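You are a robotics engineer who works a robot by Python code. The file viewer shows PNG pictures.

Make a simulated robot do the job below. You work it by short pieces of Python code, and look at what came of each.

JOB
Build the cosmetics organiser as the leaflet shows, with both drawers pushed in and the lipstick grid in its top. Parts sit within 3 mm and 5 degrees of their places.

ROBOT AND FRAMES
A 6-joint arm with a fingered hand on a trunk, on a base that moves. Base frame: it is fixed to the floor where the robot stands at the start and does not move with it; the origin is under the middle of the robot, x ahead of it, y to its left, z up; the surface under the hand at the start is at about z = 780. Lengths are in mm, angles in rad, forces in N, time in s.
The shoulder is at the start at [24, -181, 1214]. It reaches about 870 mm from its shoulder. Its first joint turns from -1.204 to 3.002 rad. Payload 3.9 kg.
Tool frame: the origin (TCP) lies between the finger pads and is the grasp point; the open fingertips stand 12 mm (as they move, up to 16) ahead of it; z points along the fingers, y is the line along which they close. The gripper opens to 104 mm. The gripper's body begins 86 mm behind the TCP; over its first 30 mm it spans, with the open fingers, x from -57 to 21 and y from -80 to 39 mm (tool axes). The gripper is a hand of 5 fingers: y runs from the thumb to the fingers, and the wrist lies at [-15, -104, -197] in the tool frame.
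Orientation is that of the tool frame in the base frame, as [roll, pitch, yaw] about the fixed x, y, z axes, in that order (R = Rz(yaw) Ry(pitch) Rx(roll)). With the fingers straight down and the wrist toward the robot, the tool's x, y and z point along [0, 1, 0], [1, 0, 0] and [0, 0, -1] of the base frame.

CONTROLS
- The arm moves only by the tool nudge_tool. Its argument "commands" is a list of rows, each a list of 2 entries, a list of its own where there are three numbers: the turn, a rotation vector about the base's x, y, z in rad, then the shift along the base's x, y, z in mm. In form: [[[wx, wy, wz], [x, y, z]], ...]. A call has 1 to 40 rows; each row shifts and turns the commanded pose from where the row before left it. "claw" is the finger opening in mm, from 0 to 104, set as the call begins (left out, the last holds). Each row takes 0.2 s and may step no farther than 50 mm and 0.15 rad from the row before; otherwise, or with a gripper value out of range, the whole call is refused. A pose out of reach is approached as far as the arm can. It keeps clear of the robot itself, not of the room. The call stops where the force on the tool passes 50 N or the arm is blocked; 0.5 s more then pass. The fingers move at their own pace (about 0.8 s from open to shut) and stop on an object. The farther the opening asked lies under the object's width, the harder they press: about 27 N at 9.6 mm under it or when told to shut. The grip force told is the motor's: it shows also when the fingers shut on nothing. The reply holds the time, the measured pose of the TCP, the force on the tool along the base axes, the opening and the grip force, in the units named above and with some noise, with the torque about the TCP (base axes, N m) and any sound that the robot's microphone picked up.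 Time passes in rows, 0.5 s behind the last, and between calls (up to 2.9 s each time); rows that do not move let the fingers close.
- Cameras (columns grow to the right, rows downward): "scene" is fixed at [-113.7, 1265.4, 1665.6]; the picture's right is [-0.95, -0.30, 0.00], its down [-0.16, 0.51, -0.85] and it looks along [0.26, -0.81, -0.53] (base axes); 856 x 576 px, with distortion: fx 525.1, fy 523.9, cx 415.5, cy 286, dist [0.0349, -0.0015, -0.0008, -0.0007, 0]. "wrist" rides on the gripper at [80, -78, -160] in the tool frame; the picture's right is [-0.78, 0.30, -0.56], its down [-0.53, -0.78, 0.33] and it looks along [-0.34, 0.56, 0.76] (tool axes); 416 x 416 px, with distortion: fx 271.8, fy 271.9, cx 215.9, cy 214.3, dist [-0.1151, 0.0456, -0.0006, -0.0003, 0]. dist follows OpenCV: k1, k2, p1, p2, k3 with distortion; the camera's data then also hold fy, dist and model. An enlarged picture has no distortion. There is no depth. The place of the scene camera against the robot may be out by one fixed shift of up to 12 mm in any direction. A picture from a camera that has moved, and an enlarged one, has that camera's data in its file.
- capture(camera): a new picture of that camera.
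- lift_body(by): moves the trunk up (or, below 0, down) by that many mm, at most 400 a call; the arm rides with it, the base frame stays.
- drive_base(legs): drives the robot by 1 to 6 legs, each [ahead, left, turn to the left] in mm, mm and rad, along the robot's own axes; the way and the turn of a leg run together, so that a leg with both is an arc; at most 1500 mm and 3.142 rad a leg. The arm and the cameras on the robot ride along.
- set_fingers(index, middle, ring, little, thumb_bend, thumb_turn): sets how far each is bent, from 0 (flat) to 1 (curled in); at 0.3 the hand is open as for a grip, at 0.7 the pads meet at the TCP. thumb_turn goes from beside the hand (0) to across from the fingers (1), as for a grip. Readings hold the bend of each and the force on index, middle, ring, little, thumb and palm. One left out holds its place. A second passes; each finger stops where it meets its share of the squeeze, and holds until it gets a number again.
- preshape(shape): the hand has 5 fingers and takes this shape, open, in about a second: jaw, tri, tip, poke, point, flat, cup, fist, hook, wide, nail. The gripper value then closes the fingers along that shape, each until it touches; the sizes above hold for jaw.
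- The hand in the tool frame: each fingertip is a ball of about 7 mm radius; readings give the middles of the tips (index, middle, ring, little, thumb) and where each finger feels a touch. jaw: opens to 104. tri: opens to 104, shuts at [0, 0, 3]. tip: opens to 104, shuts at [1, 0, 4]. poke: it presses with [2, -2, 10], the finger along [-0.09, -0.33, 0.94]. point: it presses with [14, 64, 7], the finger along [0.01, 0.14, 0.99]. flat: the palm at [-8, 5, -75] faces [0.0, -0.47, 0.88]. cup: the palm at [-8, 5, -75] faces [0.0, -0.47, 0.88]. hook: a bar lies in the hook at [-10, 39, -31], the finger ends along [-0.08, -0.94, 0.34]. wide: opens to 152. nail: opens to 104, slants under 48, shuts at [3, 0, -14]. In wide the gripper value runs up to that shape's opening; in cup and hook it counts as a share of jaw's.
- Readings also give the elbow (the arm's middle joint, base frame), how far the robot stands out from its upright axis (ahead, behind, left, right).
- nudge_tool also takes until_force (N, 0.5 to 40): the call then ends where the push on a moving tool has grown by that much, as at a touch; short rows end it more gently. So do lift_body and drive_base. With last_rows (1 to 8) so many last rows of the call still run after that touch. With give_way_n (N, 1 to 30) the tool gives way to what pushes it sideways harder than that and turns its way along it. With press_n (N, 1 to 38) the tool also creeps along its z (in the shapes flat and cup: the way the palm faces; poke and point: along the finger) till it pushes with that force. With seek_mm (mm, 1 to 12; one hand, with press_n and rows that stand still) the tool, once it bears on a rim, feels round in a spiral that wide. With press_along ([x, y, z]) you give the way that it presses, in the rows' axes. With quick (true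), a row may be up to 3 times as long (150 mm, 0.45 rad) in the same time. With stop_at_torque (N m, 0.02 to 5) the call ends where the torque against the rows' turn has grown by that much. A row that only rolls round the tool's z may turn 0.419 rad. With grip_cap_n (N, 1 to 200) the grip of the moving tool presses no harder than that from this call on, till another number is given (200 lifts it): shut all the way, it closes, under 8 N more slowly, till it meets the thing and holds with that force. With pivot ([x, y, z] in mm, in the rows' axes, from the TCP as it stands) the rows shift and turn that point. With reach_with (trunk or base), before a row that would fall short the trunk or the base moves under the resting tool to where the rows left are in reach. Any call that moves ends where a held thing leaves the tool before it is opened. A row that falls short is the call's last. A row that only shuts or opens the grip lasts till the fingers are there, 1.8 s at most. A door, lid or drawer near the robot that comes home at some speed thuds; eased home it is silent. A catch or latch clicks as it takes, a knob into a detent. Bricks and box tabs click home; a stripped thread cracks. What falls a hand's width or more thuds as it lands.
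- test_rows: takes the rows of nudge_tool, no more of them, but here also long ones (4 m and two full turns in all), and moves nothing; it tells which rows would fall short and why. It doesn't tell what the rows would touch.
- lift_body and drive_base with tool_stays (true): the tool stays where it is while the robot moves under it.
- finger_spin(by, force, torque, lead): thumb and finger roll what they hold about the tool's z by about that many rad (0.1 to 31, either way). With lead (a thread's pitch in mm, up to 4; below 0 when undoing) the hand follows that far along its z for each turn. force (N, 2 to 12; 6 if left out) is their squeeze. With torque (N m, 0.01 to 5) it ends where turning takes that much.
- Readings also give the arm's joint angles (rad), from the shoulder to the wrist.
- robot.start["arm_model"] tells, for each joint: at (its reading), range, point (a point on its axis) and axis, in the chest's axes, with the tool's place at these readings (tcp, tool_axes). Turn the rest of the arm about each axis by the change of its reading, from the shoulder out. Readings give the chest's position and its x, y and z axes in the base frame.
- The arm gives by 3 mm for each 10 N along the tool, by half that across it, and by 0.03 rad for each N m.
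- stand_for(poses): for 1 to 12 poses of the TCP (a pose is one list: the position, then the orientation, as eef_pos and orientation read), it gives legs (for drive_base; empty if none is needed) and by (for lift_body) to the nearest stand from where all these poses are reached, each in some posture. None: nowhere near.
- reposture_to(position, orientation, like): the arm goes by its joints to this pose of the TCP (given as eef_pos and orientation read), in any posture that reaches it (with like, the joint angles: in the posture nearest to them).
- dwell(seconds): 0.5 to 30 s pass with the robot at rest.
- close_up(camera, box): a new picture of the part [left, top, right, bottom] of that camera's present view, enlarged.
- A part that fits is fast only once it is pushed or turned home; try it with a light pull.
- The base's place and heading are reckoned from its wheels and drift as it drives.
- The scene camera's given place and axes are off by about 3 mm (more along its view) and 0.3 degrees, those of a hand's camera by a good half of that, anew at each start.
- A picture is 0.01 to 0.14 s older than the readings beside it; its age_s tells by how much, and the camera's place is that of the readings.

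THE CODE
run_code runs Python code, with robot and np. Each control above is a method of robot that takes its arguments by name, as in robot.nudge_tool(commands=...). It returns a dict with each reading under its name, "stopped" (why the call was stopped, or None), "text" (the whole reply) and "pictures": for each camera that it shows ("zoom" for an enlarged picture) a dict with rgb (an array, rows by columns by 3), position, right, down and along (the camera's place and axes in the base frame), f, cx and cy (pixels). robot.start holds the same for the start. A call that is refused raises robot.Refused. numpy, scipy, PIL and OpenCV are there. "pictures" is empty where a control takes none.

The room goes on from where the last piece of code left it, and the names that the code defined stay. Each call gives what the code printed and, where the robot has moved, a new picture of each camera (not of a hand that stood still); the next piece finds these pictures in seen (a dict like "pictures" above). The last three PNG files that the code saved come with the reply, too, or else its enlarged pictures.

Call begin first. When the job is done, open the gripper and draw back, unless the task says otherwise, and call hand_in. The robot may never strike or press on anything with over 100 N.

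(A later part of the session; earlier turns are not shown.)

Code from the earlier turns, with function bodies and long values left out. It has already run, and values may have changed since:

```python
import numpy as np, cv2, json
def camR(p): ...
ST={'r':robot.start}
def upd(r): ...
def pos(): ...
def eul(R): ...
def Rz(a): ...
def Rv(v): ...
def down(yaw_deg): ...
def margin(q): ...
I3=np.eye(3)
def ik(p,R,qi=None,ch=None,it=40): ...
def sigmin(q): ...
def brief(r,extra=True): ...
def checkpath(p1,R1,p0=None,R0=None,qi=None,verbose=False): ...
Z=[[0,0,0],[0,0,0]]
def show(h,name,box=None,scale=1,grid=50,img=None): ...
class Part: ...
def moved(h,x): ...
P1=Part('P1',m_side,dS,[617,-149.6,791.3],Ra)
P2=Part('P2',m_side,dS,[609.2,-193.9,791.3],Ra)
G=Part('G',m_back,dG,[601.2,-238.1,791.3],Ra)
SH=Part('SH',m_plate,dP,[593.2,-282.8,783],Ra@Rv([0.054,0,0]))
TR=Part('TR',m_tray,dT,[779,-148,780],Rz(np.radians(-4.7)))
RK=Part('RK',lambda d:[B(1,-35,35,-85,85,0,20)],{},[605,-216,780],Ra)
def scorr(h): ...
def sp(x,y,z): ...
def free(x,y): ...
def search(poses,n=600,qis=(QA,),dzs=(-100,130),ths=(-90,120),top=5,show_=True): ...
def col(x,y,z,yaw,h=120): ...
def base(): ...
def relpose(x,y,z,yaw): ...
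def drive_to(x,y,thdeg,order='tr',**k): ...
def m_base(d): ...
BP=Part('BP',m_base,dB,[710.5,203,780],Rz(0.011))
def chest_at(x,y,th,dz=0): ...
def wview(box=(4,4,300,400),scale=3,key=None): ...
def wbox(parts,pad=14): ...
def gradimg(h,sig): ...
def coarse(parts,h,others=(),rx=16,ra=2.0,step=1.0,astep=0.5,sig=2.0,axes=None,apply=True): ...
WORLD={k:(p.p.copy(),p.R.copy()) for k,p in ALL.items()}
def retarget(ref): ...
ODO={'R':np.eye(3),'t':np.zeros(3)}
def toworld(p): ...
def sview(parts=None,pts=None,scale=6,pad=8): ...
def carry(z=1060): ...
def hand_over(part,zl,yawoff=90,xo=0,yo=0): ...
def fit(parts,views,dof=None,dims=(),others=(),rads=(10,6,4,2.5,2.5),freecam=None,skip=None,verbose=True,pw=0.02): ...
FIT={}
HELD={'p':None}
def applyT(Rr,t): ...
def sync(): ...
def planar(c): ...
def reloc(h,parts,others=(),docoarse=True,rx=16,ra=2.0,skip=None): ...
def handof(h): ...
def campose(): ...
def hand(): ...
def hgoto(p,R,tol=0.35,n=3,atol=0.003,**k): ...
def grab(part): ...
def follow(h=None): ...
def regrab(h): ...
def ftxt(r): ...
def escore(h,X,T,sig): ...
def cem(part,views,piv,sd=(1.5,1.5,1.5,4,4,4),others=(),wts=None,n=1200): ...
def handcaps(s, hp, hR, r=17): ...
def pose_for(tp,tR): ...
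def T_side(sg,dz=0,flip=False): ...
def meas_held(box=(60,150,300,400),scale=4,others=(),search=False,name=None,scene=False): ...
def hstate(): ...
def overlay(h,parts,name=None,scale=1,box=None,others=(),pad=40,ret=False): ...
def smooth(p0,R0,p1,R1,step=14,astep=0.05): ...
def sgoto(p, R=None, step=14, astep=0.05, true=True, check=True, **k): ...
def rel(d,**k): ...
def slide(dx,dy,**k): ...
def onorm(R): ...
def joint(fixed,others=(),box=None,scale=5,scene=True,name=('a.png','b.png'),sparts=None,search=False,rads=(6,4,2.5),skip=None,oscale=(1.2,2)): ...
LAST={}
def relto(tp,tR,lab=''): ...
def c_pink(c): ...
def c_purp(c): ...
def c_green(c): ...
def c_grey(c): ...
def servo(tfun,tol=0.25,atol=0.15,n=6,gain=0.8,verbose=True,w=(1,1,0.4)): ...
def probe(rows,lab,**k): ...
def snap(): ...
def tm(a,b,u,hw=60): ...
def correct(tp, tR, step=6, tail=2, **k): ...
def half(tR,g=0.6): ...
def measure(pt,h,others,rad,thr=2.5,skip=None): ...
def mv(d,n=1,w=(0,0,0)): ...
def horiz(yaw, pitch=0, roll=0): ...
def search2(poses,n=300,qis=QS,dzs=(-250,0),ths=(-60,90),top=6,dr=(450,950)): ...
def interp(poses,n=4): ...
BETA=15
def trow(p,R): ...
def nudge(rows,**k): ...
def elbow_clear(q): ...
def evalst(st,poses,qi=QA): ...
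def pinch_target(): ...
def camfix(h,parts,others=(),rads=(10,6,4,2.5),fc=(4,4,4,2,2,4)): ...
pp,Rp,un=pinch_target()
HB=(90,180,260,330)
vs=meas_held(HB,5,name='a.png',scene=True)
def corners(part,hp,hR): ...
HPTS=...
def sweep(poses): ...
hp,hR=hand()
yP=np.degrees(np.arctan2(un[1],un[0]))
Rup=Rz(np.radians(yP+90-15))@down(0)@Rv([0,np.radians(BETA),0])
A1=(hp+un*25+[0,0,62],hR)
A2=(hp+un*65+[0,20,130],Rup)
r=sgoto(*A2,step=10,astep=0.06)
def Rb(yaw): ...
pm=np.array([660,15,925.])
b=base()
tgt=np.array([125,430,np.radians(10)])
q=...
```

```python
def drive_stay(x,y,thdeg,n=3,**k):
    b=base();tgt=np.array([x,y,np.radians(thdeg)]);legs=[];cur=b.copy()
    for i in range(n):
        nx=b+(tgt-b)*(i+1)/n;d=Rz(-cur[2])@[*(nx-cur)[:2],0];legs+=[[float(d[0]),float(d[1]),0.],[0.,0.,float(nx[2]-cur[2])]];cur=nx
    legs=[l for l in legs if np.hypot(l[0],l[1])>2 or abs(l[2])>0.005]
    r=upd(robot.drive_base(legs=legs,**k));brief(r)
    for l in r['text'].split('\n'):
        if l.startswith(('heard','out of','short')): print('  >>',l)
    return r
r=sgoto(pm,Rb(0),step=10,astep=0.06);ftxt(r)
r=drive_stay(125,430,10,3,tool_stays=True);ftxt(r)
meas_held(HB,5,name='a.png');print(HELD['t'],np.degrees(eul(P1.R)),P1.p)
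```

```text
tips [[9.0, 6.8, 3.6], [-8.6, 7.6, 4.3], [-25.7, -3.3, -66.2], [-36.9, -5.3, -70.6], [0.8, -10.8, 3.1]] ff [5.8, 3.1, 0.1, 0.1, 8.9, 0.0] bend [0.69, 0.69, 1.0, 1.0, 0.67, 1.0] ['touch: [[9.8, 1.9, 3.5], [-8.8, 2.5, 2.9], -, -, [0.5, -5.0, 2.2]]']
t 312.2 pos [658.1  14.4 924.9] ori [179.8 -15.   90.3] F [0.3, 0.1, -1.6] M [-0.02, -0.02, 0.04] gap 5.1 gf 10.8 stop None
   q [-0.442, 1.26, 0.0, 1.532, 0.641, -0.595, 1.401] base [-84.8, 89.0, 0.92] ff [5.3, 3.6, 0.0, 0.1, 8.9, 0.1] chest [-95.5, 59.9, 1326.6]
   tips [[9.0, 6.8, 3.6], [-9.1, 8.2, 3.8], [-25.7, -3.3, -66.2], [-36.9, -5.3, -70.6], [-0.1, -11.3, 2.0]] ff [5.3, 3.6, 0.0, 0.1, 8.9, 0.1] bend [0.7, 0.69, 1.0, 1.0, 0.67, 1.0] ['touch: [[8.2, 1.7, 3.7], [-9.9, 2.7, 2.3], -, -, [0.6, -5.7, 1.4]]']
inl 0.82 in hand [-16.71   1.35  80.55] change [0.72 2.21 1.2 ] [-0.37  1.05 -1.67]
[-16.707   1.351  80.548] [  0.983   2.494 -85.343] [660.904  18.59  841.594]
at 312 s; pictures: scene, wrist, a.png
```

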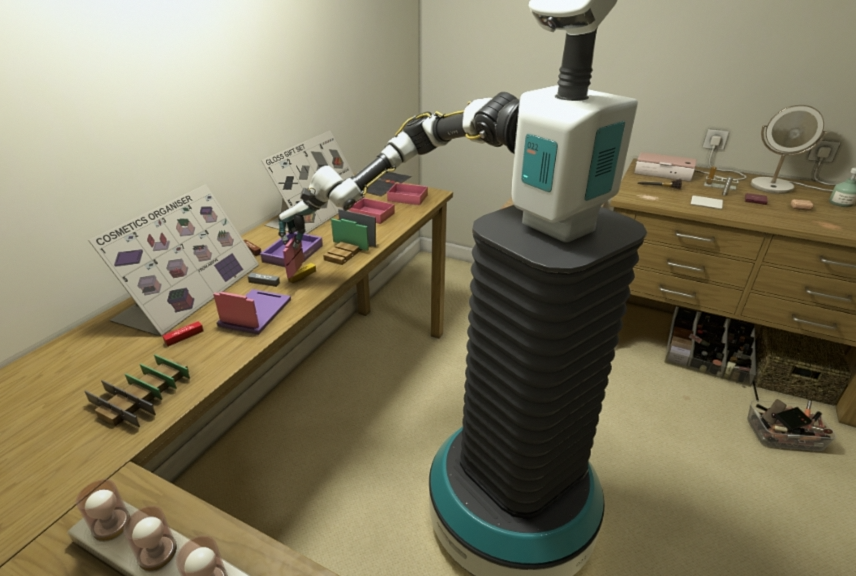

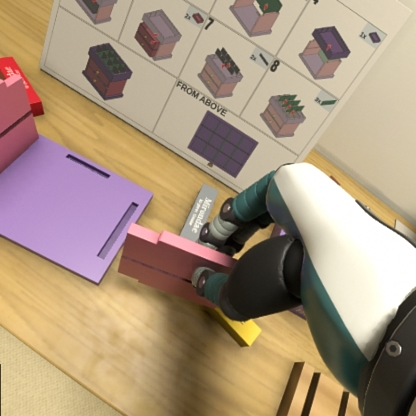

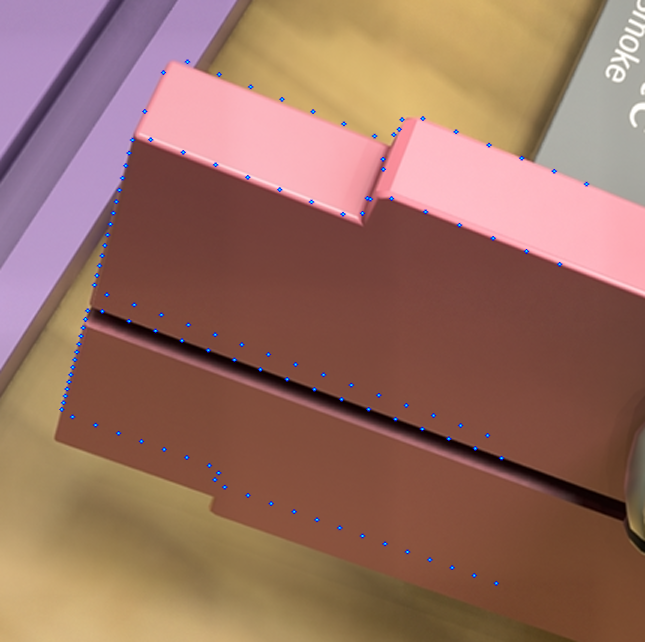

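```python
print(r['text'])
meas_held(HB,5,search=True,scene=True,name='a.png');print(HELD['t'],np.degrees(eul(P1.R)),P1.p)
```

```text
clock: 312.2
eef_pos: [658.1, 14.4, 924.9]
orientation: [3.138, -0.261, 1.576]
force: [0.3, 0.1, -1.6]
moment: [-0.02, -0.02, 0.04]
finger_gap: 5.1
grasp_force: 10.8
shape: tri
bend: [0.7, 0.69, 1.0, 1.0, 0.67, 1.0]
finger forces: [5.3, 3.6, 0.0, 0.1, 8.9, 0.1]
fingertips: [[9.0, 6.8, 3.6], [-9.1, 8.2, 3.8], [-25.7, -3.3, -66.2], [-36.9, -5.3, -70.6], [-0.1, -11.3, 2.0]]
touch: [[8.2, 1.7, 3.7], [-9.9, 2.7, 2.3], -, -, [0.6, -5.7, 1.4]]
joint angles: [-0.442, 1.26, 0.0, 1.532, 0.641, -0.595, 1.401]
elbow: [307.8, -217.5, 1226.2]
trunk travel left (down, up): [-429.0, 28.0]
robot x, y, heading: [-84.8, 89.0, 0.92]
stands out: [420.0, 312.0, 286.0, 702.0]
chest position: [-95.5, 59.9, 1326.6]
chest axes: [[0.606, 0.7955, -0.0021], [-0.7955, 0.606, 0.0046], [0.0049, -0.0011, 1.0]]
cut short: leg 1
cem 5.83 [-0.4 -0.4 -0.3 -0.2  2.   0.4]
inl 0.94 in hand [-17.38  -2.09  79.72] change [-0.68 -3.44 -0.82] [ 1.93 -0.41  0.28]
[-17.383  -2.087  79.725] [ -0.977   2.238 -85.194] [657.465  17.716 842.206]
at 312 s; pictures: a.png
```

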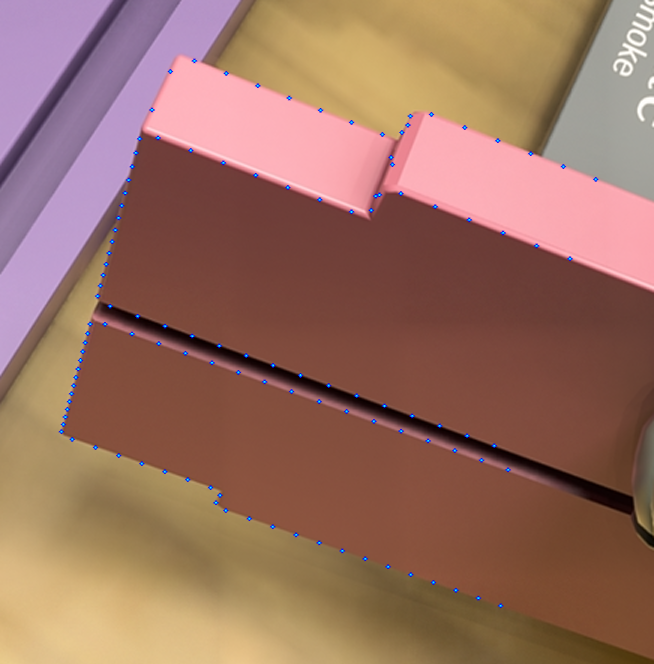

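```python
def leg_to(x=None,y=None,th=None,**k):
    b=base()
    if th is not None: l=[0.,0.,float(np.radians(th)-b[2])]
    else: d=Rz(-b[2])@[x-b[0],y-b[1],0];l=[float(d[0]),float(d[1]),0.]
    r=upd(robot.drive_base(legs=[l],**k));print('base',r['robot x, y, heading'],'tcp',r['eef_pos'],'q',np.round(r['joint angles'],2),r['finger forces'],r['stopped'],[l for l in r['text'].split('\n') if l.startswith(('cut','heard'))]);return r
for a in(dict(th=30),dict(x=10,y=250),dict(th=12),dict(x=120,y=425)):
    r=leg_to(**a,tool_stays=True)
    if 'cut short' in r['text'] or r['stopped']: break
```

```text
base [-80.8, 86.9, 0.52] tcp [657.9, 15.3, 924.2] q [ 0.55  0.42  0.    1.18  0.34 -1.07  0.45] [5.3, 3.5, 0.1, 0.1, 8.8, 0.0] None []
base [6.7, 249.3, 0.528] tcp [656.4, 17.0, 925.0] q [-0.14  1.02  0.    1.64  0.79 -0.8   0.76] [4.9, 3.9, 0.0, 0.0, 8.7, 0.1] None []
base [4.6, 252.0, 0.219] tcp [658.8, 23.5, 923.2] q [ 0.47  0.39  0.    1.36  0.51 -1.17  0.2 ] [5.0, 3.7, 0.0, 0.0, 8.7, 0.0] None []
base [118.7, 427.4, 0.212] tcp [653.1, 22.6, 924.2] q [-0.14  1.08  0.    1.62  1.15 -0.77  0.3 ] [5.3, 3.3, 0.0, 0.0, 8.6, 0.1] None []
at 329 s; pictures: scene, wrist
```

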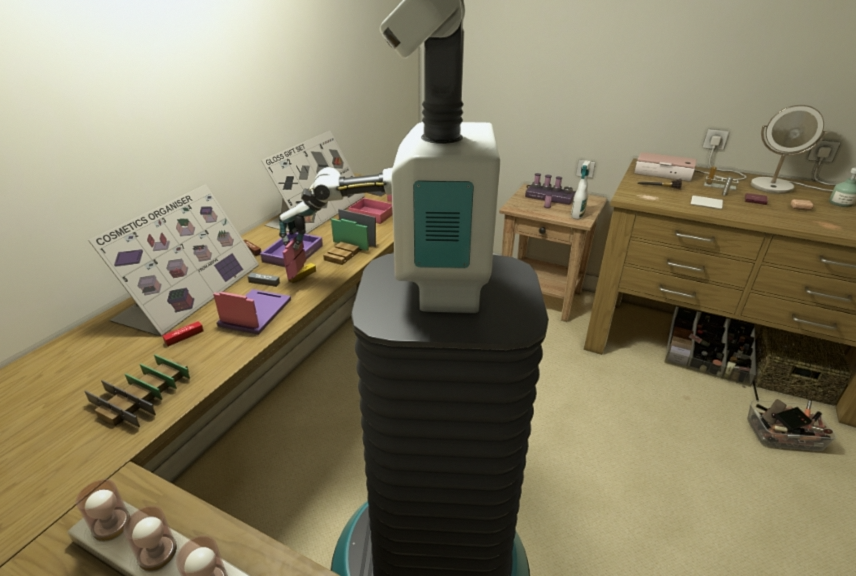

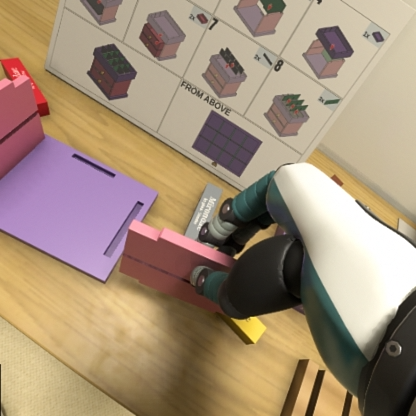

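```python
def joint(fixed,others=(),box=None,scale=5,scene=True,name=('a.png','b.png'),sparts=None,search=True,rads=(5,3.5,2.5),skip=None,oscale=(0.9,1.6),rx=3.5,sd=(1,1,1,1.5,1.5,1.5)):
    q=HELD['p'];follow()
    h=wview(box or wbox([q]+list(fixed)),scale);follow(h);hp,hR=handof(h);oth=list(others)
    # align the fixed parts to the wrist picture first
    Rr,t=coarse(fixed,h,[q]+oth,rx=rx,ra=0.6,step=0.35,astep=0.3,sig=1.5,apply=False);applyT(Rr,t)
    V_=[h];fc=[(3,3,1.5,2,2,10)]
    if scene:
        s=sview(sparts or [q]+list(fixed),pad=6);handcaps(s,hp,hR)
        g=fit(fixed,[s],dof={'-':''},others=[q]+oth,freecam=(4,0.3),rads=(5,3),verbose=False,skip=skip)[0];V_.append(g);fc.append((0.7,0.3))
    if search: cem(q,V_,hp,sd=sd,others=list(fixed)+oth,n=800)
    vs=fit([q]+list(fixed),V_,dof={q.name:'xyzabc'},others=oth,freecam=fc,rads=rads,skip=skip,verbose=False)
    print('inl %.2f'%FIT['inl'],'cam',FIT['CX'][0].round(1),end=' ')
    if name:
        overlay(vs[0],[q]+list(fixed),name[0],oscale[0],others=oth)
        if scene: overlay(vs[1],[q]+list(fixed),name[1],oscale[1],others=oth)
    g=vs[0];Rr=onorm(camR(h).T@camR(g));t=h['position']-Rr@g['position'];applyT(Rr,t);q.p=Rr@q.p+t;q.R=onorm(Rr@q.R);regrab(h)
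    LAST['v']=vs;return vs
h=wview((4,60,260,340),3);follow(h);reloc(h,[BP,P2],[P1],rx=18,ra=3);overlay(h,[BP,P2],'c.png',1,others=[P1])
p,R=pose_for(*T_side(-1,45,True));hp,hR=hand();sweep([(hp,hR),(p,R)]);print(trow(p,R))
r=sgoto(p,R,step=10,astep=0.06);brief(r);ftxt(r)
p,R=pose_for(*T_side(-1,18,True));r=sgoto(p,R,step=7);upd(robot.dwell(seconds=1))
joint([BP,P2],box=(10,150,300,415),scale=4,rx=5);relto(*T_side(-1,0,True))
```

```text
coarse 3.35 0.82 0.0 [0. 5. 0.]
fit n 697 med 0.18 inl 0.97
   cam 0 [-0.78  0.99 -1.18  0.75 -0.52 -2.32]
reloc: moved [0.3 4.1 2.1] BP [711.2 187.6 781. ] [-0.04  0.03 -1.54]
tcp [655.  23. 924.] hand zmin 915 part min [644. -36. 834.] max [664.  87. 941.]
tcp [666.  41. 924.] hand zmin 914 part min [647. -17. 834.] max [685. 103. 940.]
tcp [677.  58. 923.] hand zmin 913 part min [640.   7. 834.] max [713. 113. 939.]
tcp [687.  75. 923.] hand zmin 913 part min [638.  37. 834.] max [738. 117. 938.]
tcp [698.  93. 922.] hand zmin 912 part min [640.  71. 833.] max [757. 116. 937.]
tcp [708. 110. 922.] hand zmin 912 part min [649. 105. 833.] max [769. 116. 936.]
every row is in reach
t 335.4 pos [706.5 108.7 921.3] ori [178.7 -12.9  -6.1] F [0.6, 0.0, -1.0] M [0.01, 0.0, -0.01] gap 5.1 gf 9.6 stop None
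   q [0.49, 0.18, 0.0, 1.229, -0.548, -1.676, 1.815] base [118.6, 427.3, 0.212] ff [5.4, 3.6, 0.1, 0.1, 8.9, 0.0] chest [92.8, 418.0, 1326.5]
   tips [[9.2, 7.0, 3.7], [-8.9, 8.9, 3.3], [-25.7, -3.3, -66.2], [-36.9, -5.3, -70.6], [1.1, -9.8, 2.1]] ff [5.4, 3.6, 0.1, 0.1, 8.9, 0.0] bend [0.7, 0.69, 1.0, 1.0, 0.67, 1.0] ['touch: [[7.7, 1.5, 3.7], [-8.8, 3.3, 3.0], -, -, [0.3, -5.1, 2.9]]']
coarse 3.38 1.0 -0.3 [-1.2 -1.5 -0. ]
cem 5.77 [-0.2  0.8  1.5  0.7  0.5 -1.5]
inl 0.88 cam [ 0.4 -0.1 -0.2  0.   0.5 -3.9] in hand [-17.71  -3.82  78.43] change [-0.33 -1.73 -1.3 ] [ 0.62 -0.17  1.33]
 offset [-1.64 -3.32 20.37] angles [-0.85  0.01 -1.34]
at 338 s; pictures: scene, wrist, c.png, a.png, b.png
```

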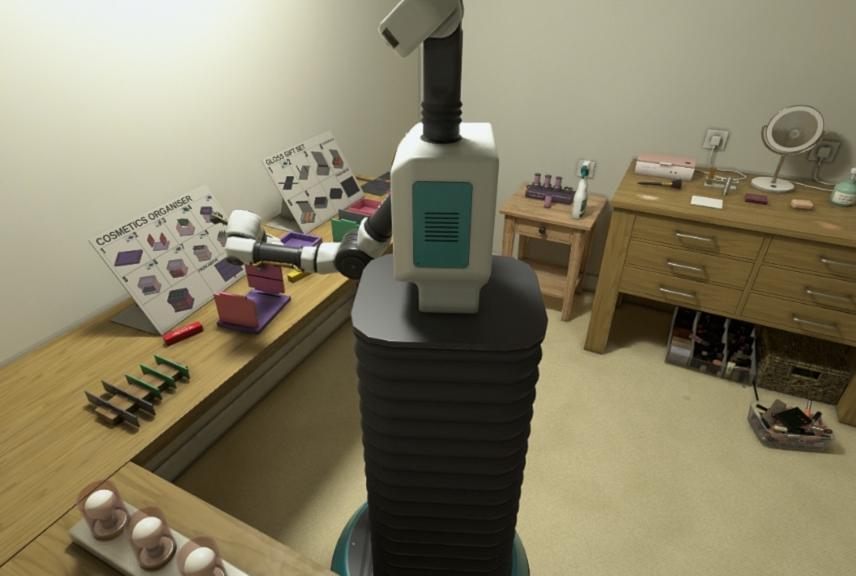

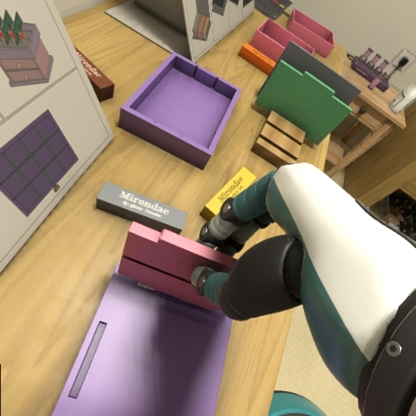

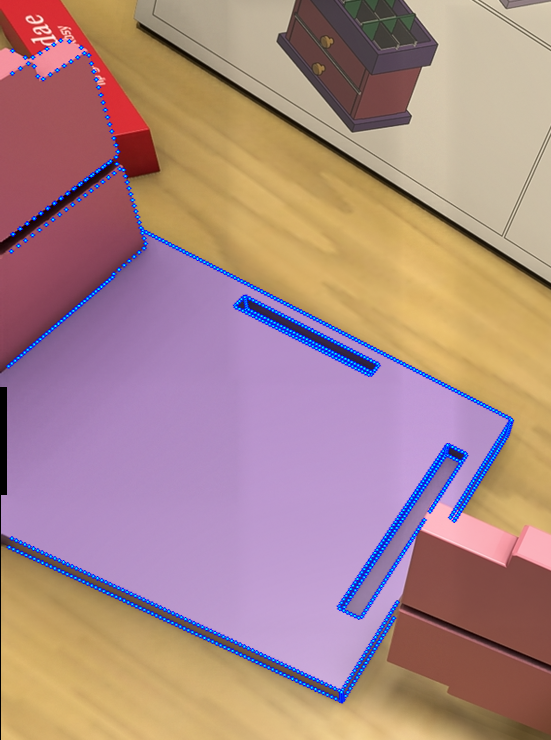

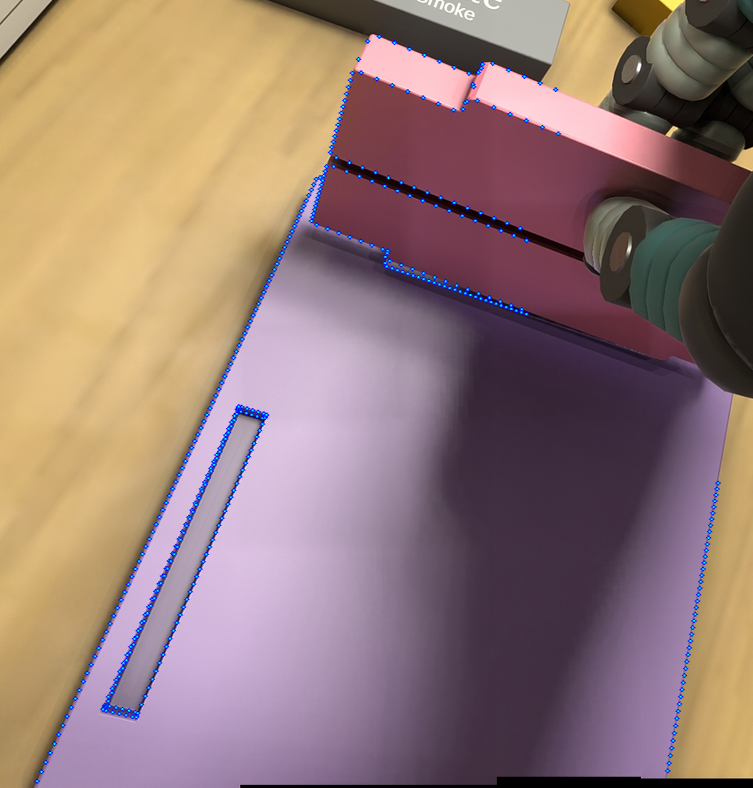

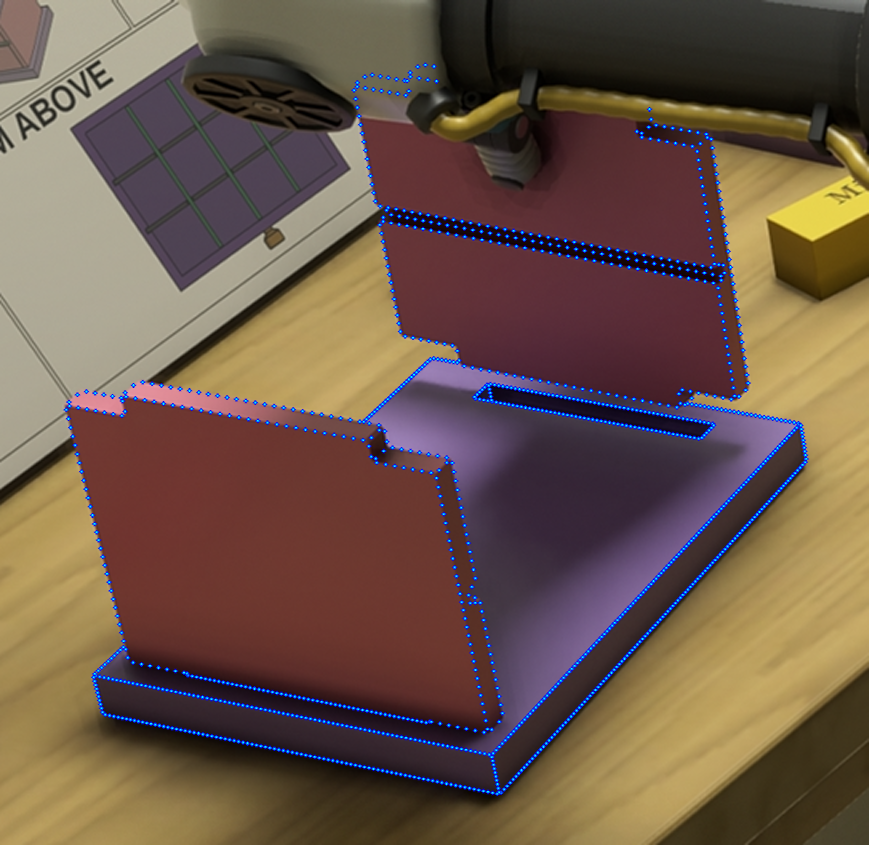

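```python
def home(tfun,h0,jargs,n=4,tol=0.45,atol=0.7,axis=2):
    for i in range(n):
        tp,tR=tfun(h0);correct(tp,half(tR,0.85 if i==0 else 0.6),tail=3)
        joint(**jargs);d,a=relto(*tfun(0));lat=np.delete(d,axis)
        if np.abs(lat).max()<tol and np.abs(a).max()<atol: return True,d,a
    return False,d,a
JA=dict(fixed=[BP,P2],box=(30,190,270,415),scale=4)
TF=lambda z:T_side(-1,z,True)
ok,d,a=home(TF,9.5,JA)
if ok:
    z0=pos()[2];r=nudge(mv([0,0,-13],13),until_force=5);brief(r,False);print('down',z0-pos()[2])
    joint(**JA);relto(*TF(0))
```

```text
coarse 3.24 0.89 0.0 [ 0.7 -0.3  0. ]
cem 5.15 [-0.2  0.8  1.7 -1.2  0.1 -0. ]
inl 0.85 cam [ 0.1 -0.5  1.7  0.2  0.1  3. ] in hand [-17.56  -2.96  79.19] change [0.15 0.86 0.77] [-0.34  0.17 -0.05]
 offset [0.33 0.93 9.41] angles [-0.18 -0.01  0.32]
coarse 3.36 1.0 0.29999999999999993 [ 0. -1.  0.]
cem 5.3 [ 0.1  0.3  0.4 -0.1  0.6 -0. ]
inl 0.85 cam [-0.  -0.6 -0.3 -0.5  0.2  3.1] in hand [-17.91  -3.49  79.99] change [-0.35 -0.53  0.79] [ 0.58 -0.16  0.07]
 offset [-0.29 -0.14  9.48] angles [-0.38  0.04 -0.24]
t 344.5 pos [706.8 108.9 875.5] ori [177.9 -13.   -4.9] F [0.1, -0.3, 0.4] M [0.02, -0.01, -0.04] gap 5.1 gf 9.8 stop stopped in row 13: the force on the tool changed by as much as was asked; the commanded pose now lies on the row's line, as far along as the tool got
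down 9.899999999999977
coarse 3.47 0.89 0.29999999999999993 [-1.  -0.3 -0. ]
cem 5.04 [ 0.4  0.5  0.9 -2.4  0.  -0.6]
inl 0.82 cam [ 0.1 -0.1 -0.5 -0.4  0.4  4.2] in hand [-17.29  -2.03  79.4 ] change [ 0.63  1.46 -0.59] [-1.25  0.18 -0.  ]
 offset [-0.72  1.36 -0.12] angles [ 0.91  0.08 -0.46]
at 344 s; pictures: scene, wrist, a.png, b.png
```

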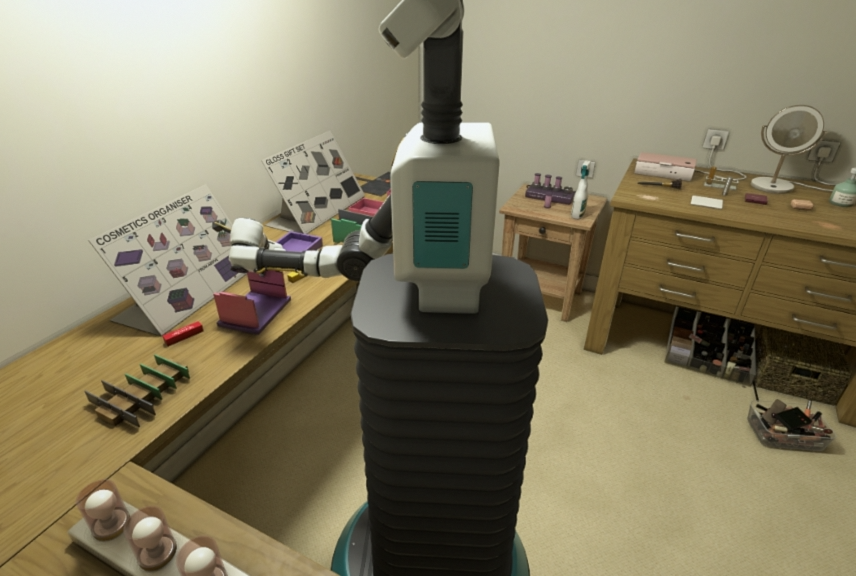

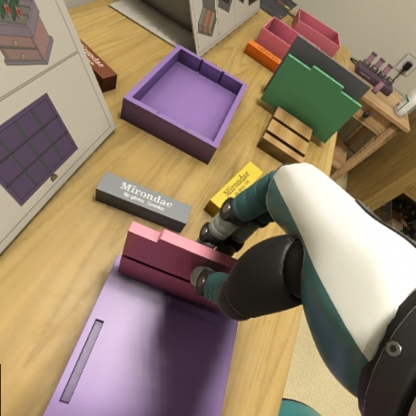

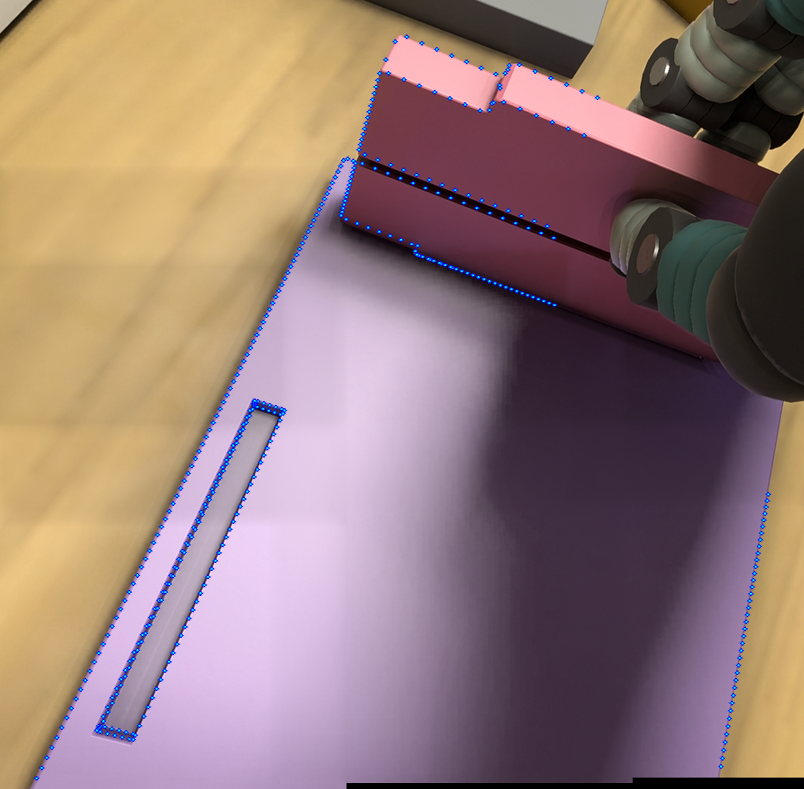

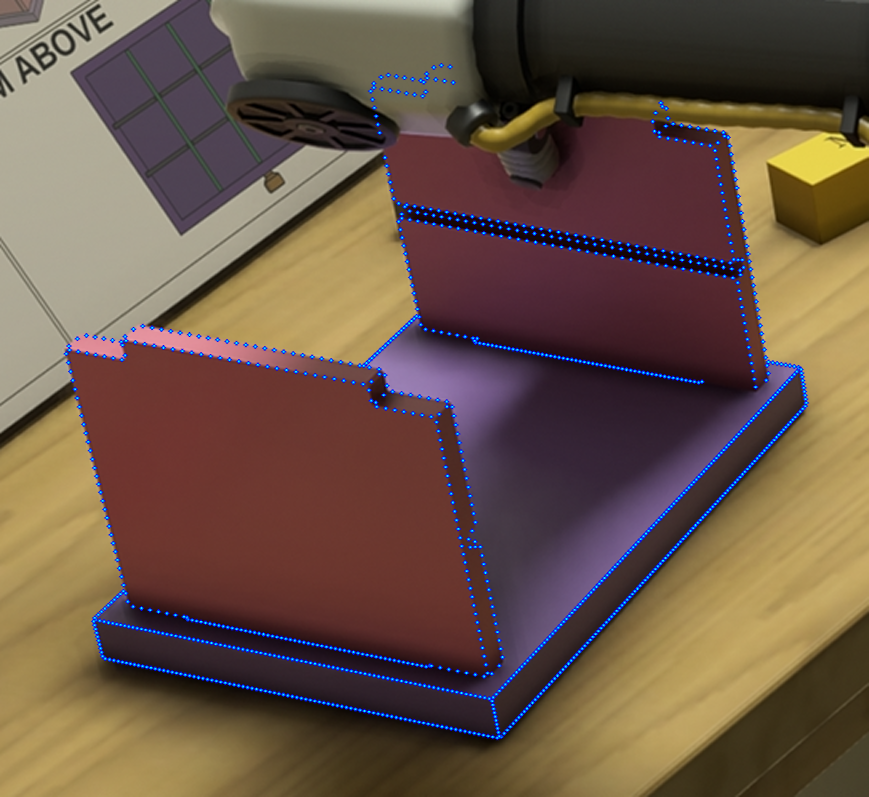

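```python
def seat_release(f=8,up=50,claw=24,n=5):
    z0=pos()[2];r=nudge(mv([0,0,-n],n+2),until_force=f);print('pressed',round(z0-pos()[2],1),r['force'])
    if r['force'][2]>2.5: nudge(mv([0,0,min(3,r['force'][2]*0.3)])+[Z])
    r=nudge([Z]*4,claw=claw);HELD['p']=None
    r=nudge(smooth(np.zeros(3),I3,[0,0,up],I3,8));brief(r,False)
seat_release()
def setrel(q,t,R=I3): WORLD[q.name]=(WORLD['BP'][0]+WORLD['BP'][1]@np.array(t,float),WORLD['BP'][1]@R);REL[q.name]=(np.array(t,float),R);sync()
REL={}
setrel(P2,[0,77.5,14.3]);setrel(P1,[0,-77.5,14.3],Rz(np.pi))
sgoto([690,40,1000],down(-35),step=20,astep=0.08);carry()
s=sview([P1,P2,BP],pad=6);fit([P1,P2,BP],[s],dof={'P2':'za','P1':'za','BP':'xyc'},rads=(4,3,2));print(BP.R.T@(P2.p-BP.p),BP.R.T@(P1.p-BP.p));show(s,'a.png',None,2,0)
print('G pick');o=search(col(*WORLD['G'][0][:2],868,80,70),300,dzs=(0,0),ths=(30,85),top=3)
print('G place');o=search(col(767,205,868,0,130),400,dzs=(0,0),ths=(-30,60),top=6)
```

```text
pressed 0.2 [-1.0, 0.8, 7.3]
t 351.9 pos [707.1 108.3 920.5] ori [177.7 -12.6  -4.8] F [-0.2, 0.3, 0.5] M [0.0, 0.0, -0.02] gap 25.0 gf 0.0 stop None
fit n 1042 med 0.35 inl 0.80
   P1 [707.18 108.41 795.13] rpy [  0.48   0.05 178.39] sd [0.1 0.2]
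   P2 [711.53 263.35 794.88] rpy [-0.19 -0.04 -1.61] sd [0.1  0.13]
   BP [709.4  185.89 780.28] rpy [-0.   -0.04 -1.63] sd [0.06 0.05 0.09]
[-0.055 77.49  14.611] [ -0.006 -77.51   14.853]
G pick
  m 0.74 s 83 st -10 -520 63deg dz 0 [ 0.35  0.52  0.    1.34  0.77 -1.12 -0.46] elbow [ 366. -557. 1066.]
  m 0.70 s 81 st -4 -361 49deg dz 0 [ 0.22  0.56  0.    1.53  0.91 -1.2  -0.6 ] elbow [ 337. -521. 1058.]
  m 0.65 s 87 st -20 -407 51deg dz 0 [ 0.35  0.48  0.    1.38  0.83 -1.22 -0.64] elbow [ 332. -514. 1060.]
G place
  m 0.67 s 82 st 59 430 20deg dz 0 [ 0.55  0.37  0.    1.02  0.19 -0.96  0.19] elbow [ 352.  212. 1078.]
  m 0.67 s 82 st 79 444 24deg dz 0 [ 0.36  0.51  0.    1.23  0.29 -1.    0.3 ] elbow [ 350.  186. 1065.]
  m 0.67 s 80 st 31 317 27deg dz 0 [ 0.62  0.28  0.    0.93  0.01 -0.95  0.36] elbow [ 353.  167. 1084.]
  m 0.69 s 80 st 72 477 19deg dz 0 [ 0.51  0.44  0.    1.05  0.29 -0.96  0.14] elbow [ 353.  228. 1078.]
  m 0.69 s 78 st 39 391 32deg dz 0 [ 0.38  0.55  0.    1.14  0.27 -0.97  0.41] elbow [ 352.  162. 1075.]
  m 0.71 s 76 st 7 335 38deg dz 0 [ 0.44  0.56  0.    1.03  0.22 -0.95  0.47] elbow [ 354.  146. 1084.]
at 358 s; pictures: scene, wrist, a.png
```

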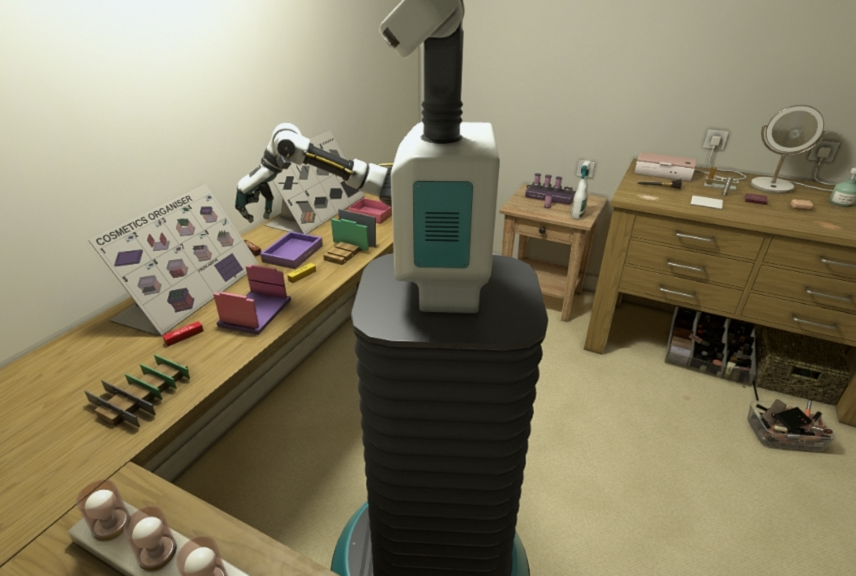

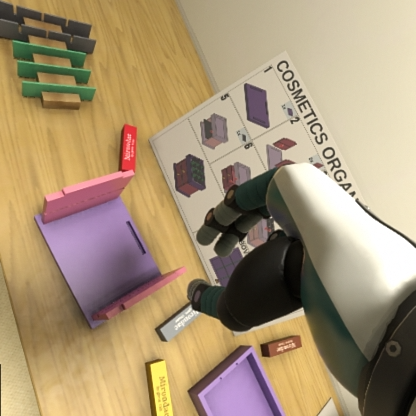

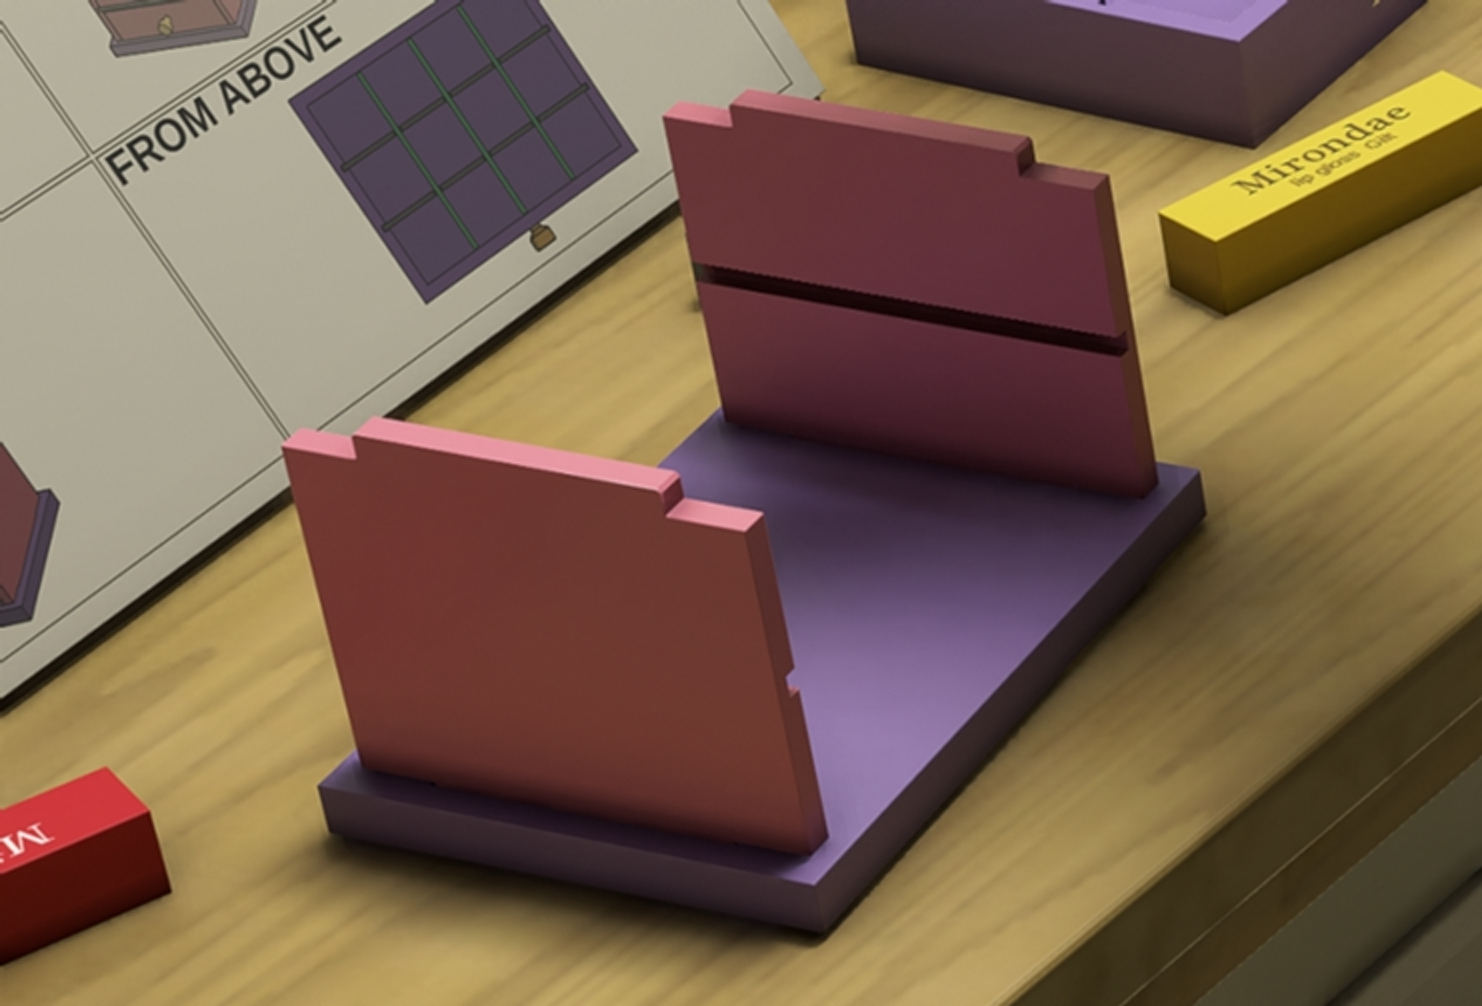

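```python
def odo_xy(x,y): return (ODO['R']@np.array([x,y,0])+ODO['t'])[:2]
def go_stand(x,y,th,order='tr',**k):
    xy=odo_xy(x,y);return drive_to(xy[0],xy[1],th+np.degrees(np.arctan2(ODO['R'][1,0],ODO['R'][0,0])),order,**k)
go_stand(-10,-440,52);nudge([Z]*2,claw=22)
p,R=hand_over(G,150);sgoto(p,R,step=22,astep=0.1);upd(robot.dwell(seconds=0.6))
h=wview((4,120,300,410),3);reloc(h,[G,SH,TR],[RK],rx=22,ra=3);overlay(h,[G,SH,TR],'a.png',1,others=[RK])
```

```text
t 367.5 pos [ 608.3 -346.1 1061.2] ori [180.    0.1 159.3] F [0.6, -1.2, 0.7] M [0.03, 0.03, 0.0] gap 25.0 gf 0.1 stop None
   q [0.323, 0.906, 0.0, 1.824, 1.063, -1.396, -0.115] base [-27.5, -447.3, 0.869] ff [0.1, 0.1, 0.0, 0.0, 0.1, 0.0] chest [-44.4, -470.6, 1326.2]
coarse 2.91 0.52 -0.5 [  1. -14.   0.]
fit n 229 med 0.51 inl 0.61
   cam 0 [-0.53 -0.27 -1.18 -2.64 -2.8   5.41]
reloc: moved [  1.1 -13.5   0.8] G [ 590.4 -268.7  793.4] [  0.12   0.19 -12.62]
at 372 s; pictures: scene, wrist, a.png
```

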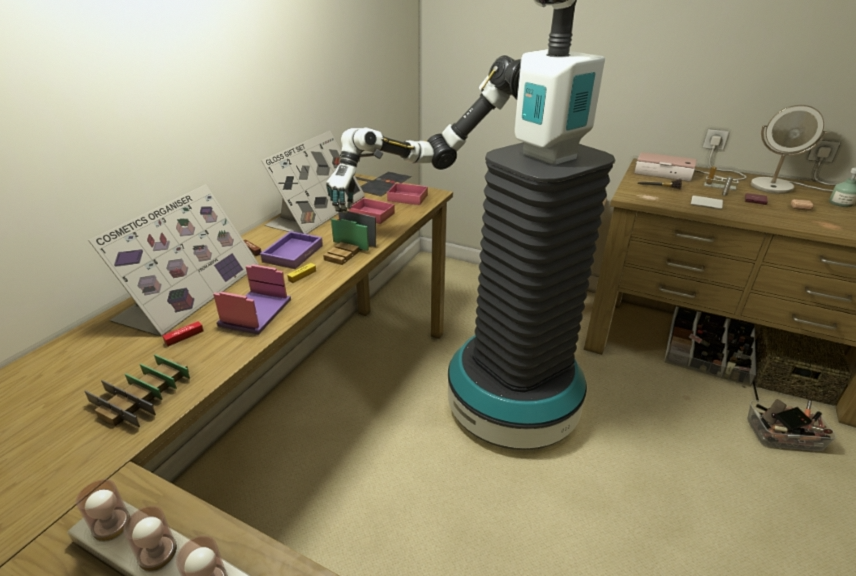

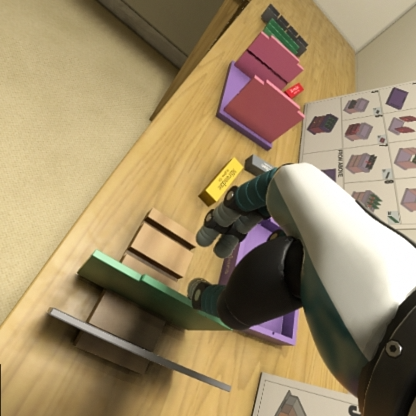

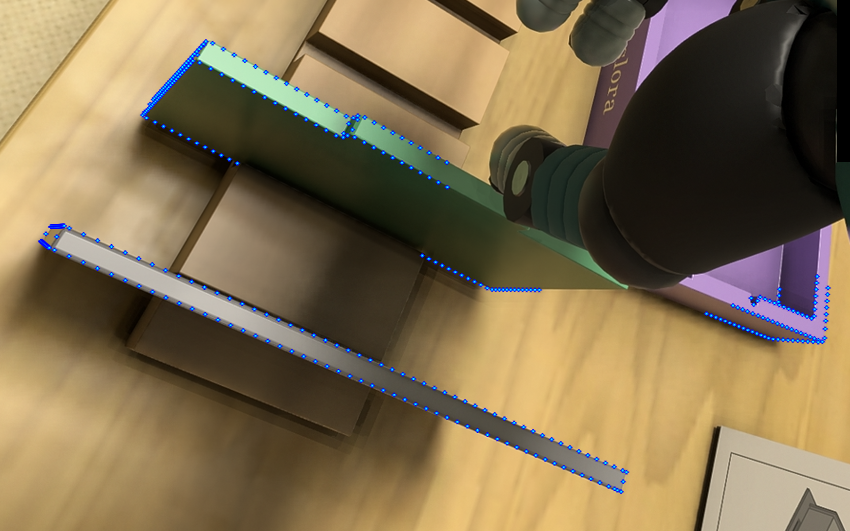

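```python
def pick_panel(part,zg,zpre,refs,others,box=(20,200,300,410),cap=10,lift=24,xo=0,yawoff=90,beta=0):
    p,R=hand_over(part,zpre,yawoff,xo);R=R@Rv([0,np.radians(beta),0]);sgoto(p,R,step=12);upd(robot.dwell(seconds=0.5))
    h=wview(box,4);Rr,t=coarse(refs,h,others,rx=4,ra=1,step=0.4,apply=False);applyT(Rr,t);reloc(h,refs,others,docoarse=False);overlay(h,refs,'c.png',0.8,others=others)
    hp,hR=handof(h);p,R=hand_over(part,zg,yawoff,xo);R=R@Rv([0,np.radians(beta),0])
    r=nudge(smooth(hp,hR,p,R,5),until_force=3);brief(r,False)
    if r['stopped']: return False
    r=nudge([Z]*5,claw=0,grip_cap_n=cap);brief(r,False);ftxt(r);grab(part)
    r=nudge(smooth(np.zeros(3),I3,[0,0,lift],I3,4)+[Z]);brief(r,False);ftxt(r);return True
if pick_panel(G,70,112,[G,SH],[RK]):
    meas_held((60,170,280,340),4,search=True,scene=True);print(np.degrees(eul(G.R)))
    r=upd(robot.dwell(seconds=5));ftxt(r);vs=meas_held((60,170,280,340),4,search=True,scene=True,name='a.png');print(np.degrees(eul(G.R)));overlay(vs[1],[G],'b.png',2)
```

```text
coarse 3.51 1.1 0.0 [-0.8  0.4  0. ]
fit n 171 med 0.39 inl 0.75
   cam 0 [-0.09  0.49 -1.33 -0.79  0.76  0.05]
reloc: moved [ 0.3 -0.3  1.5] G [ 589.9 -268.6  794.8] [  0.18   0.16 -12.62]
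t 376.7 pos [ 589.2 -268.2  864.6] ori [179.9   0.1 167.4] F [0.0, -1.2, 0.3] M [0.0, 0.0, 0.03] gap 22.4 gf 0.1 stop None
t 378.7 pos [ 589.7 -267.9  865.5] ori [179.9   0.1 167.2] F [-0.4, 0.8, 1.3] M [0.03, 0.0, 0.0] gap 0.1 gf 10.0 stop None
   tips [[8.9, 4.8, 5.2], [-7.3, 6.5, 4.1], [-25.2, -7.3, -62.4], [-36.2, -7.1, -67.8], [-0.5, -9.2, 3.2]] ff [6.8, 3.5, 0.1, 0.1, 10.0, 0.1] bend [0.68, 0.7, 1.0, 1.0, 0.69, 1.0] ['touch: [[8.4, 0.4, 4.7], [-7.7, 1.6, 3.6], -, -, [0.3, -5.1, 4.1]]']
t 380.6 pos [ 589.9 -268.9  888.6] ori [179.9   0.1 167.2] F [0.2, -1.0, -1.1] M [-0.01, 0.01, -0.03] gap 0.1 gf 10.0 stop None
   tips [[8.9, 4.8, 5.2], [-7.0, 6.7, 4.2], [-25.2, -4.7, -64.6], [-37.4, -5.8, -69.9], [-0.5, -9.2, 3.2]] ff [5.7, 4.2, 0.0, 0.1, 9.9, 0.0] bend [0.68, 0.7, 1.0, 1.0, 0.69, 1.0] ['touch: [[8.6, -0.1, 4.8], [-8.2, 2.6, 3.5], -, -, [-0.1, -5.3, 3.1]]']
cem 5.82 [-1.7 -2.6  0.5 -0.4 -0.2  3.6]
inl 0.96 in hand [ 0.05 -3.68 70.49] change [ 0.56 -2.97  0.45] [ 0.59 -0.19 -3.71]
[-0.53  -0.062 -8.895]
   tips [[8.1, 3.7, 4.6], [-8.8, 6.7, 4.1], [-25.0, -4.8, -65.6], [-37.1, -5.0, -70.9], [-0.9, -11.0, 3.9]] ff [6.7, 3.4, 0.0, 0.0, 10.1, 0.1] bend [0.7, 0.7, 1.0, 1.0, 0.68, 1.0] ['touch: [[8.5, -0.5, 3.9], [-9.0, 1.7, 4.8], -, -, [-0.2, -5.8, 3.5]]']
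cem 5.5 [-0.  -1.4  0.2 -1.3  2.4  2.3]
inl 0.97 in hand [ 2.07 -6.   69.9 ] change [ 2.02 -2.32 -0.59] [ 1.46  2.12 -3.16]
[-1.777  2.165 -5.747]
at 386 s; pictures: scene, wrist, c.png, a.png, b.png
```

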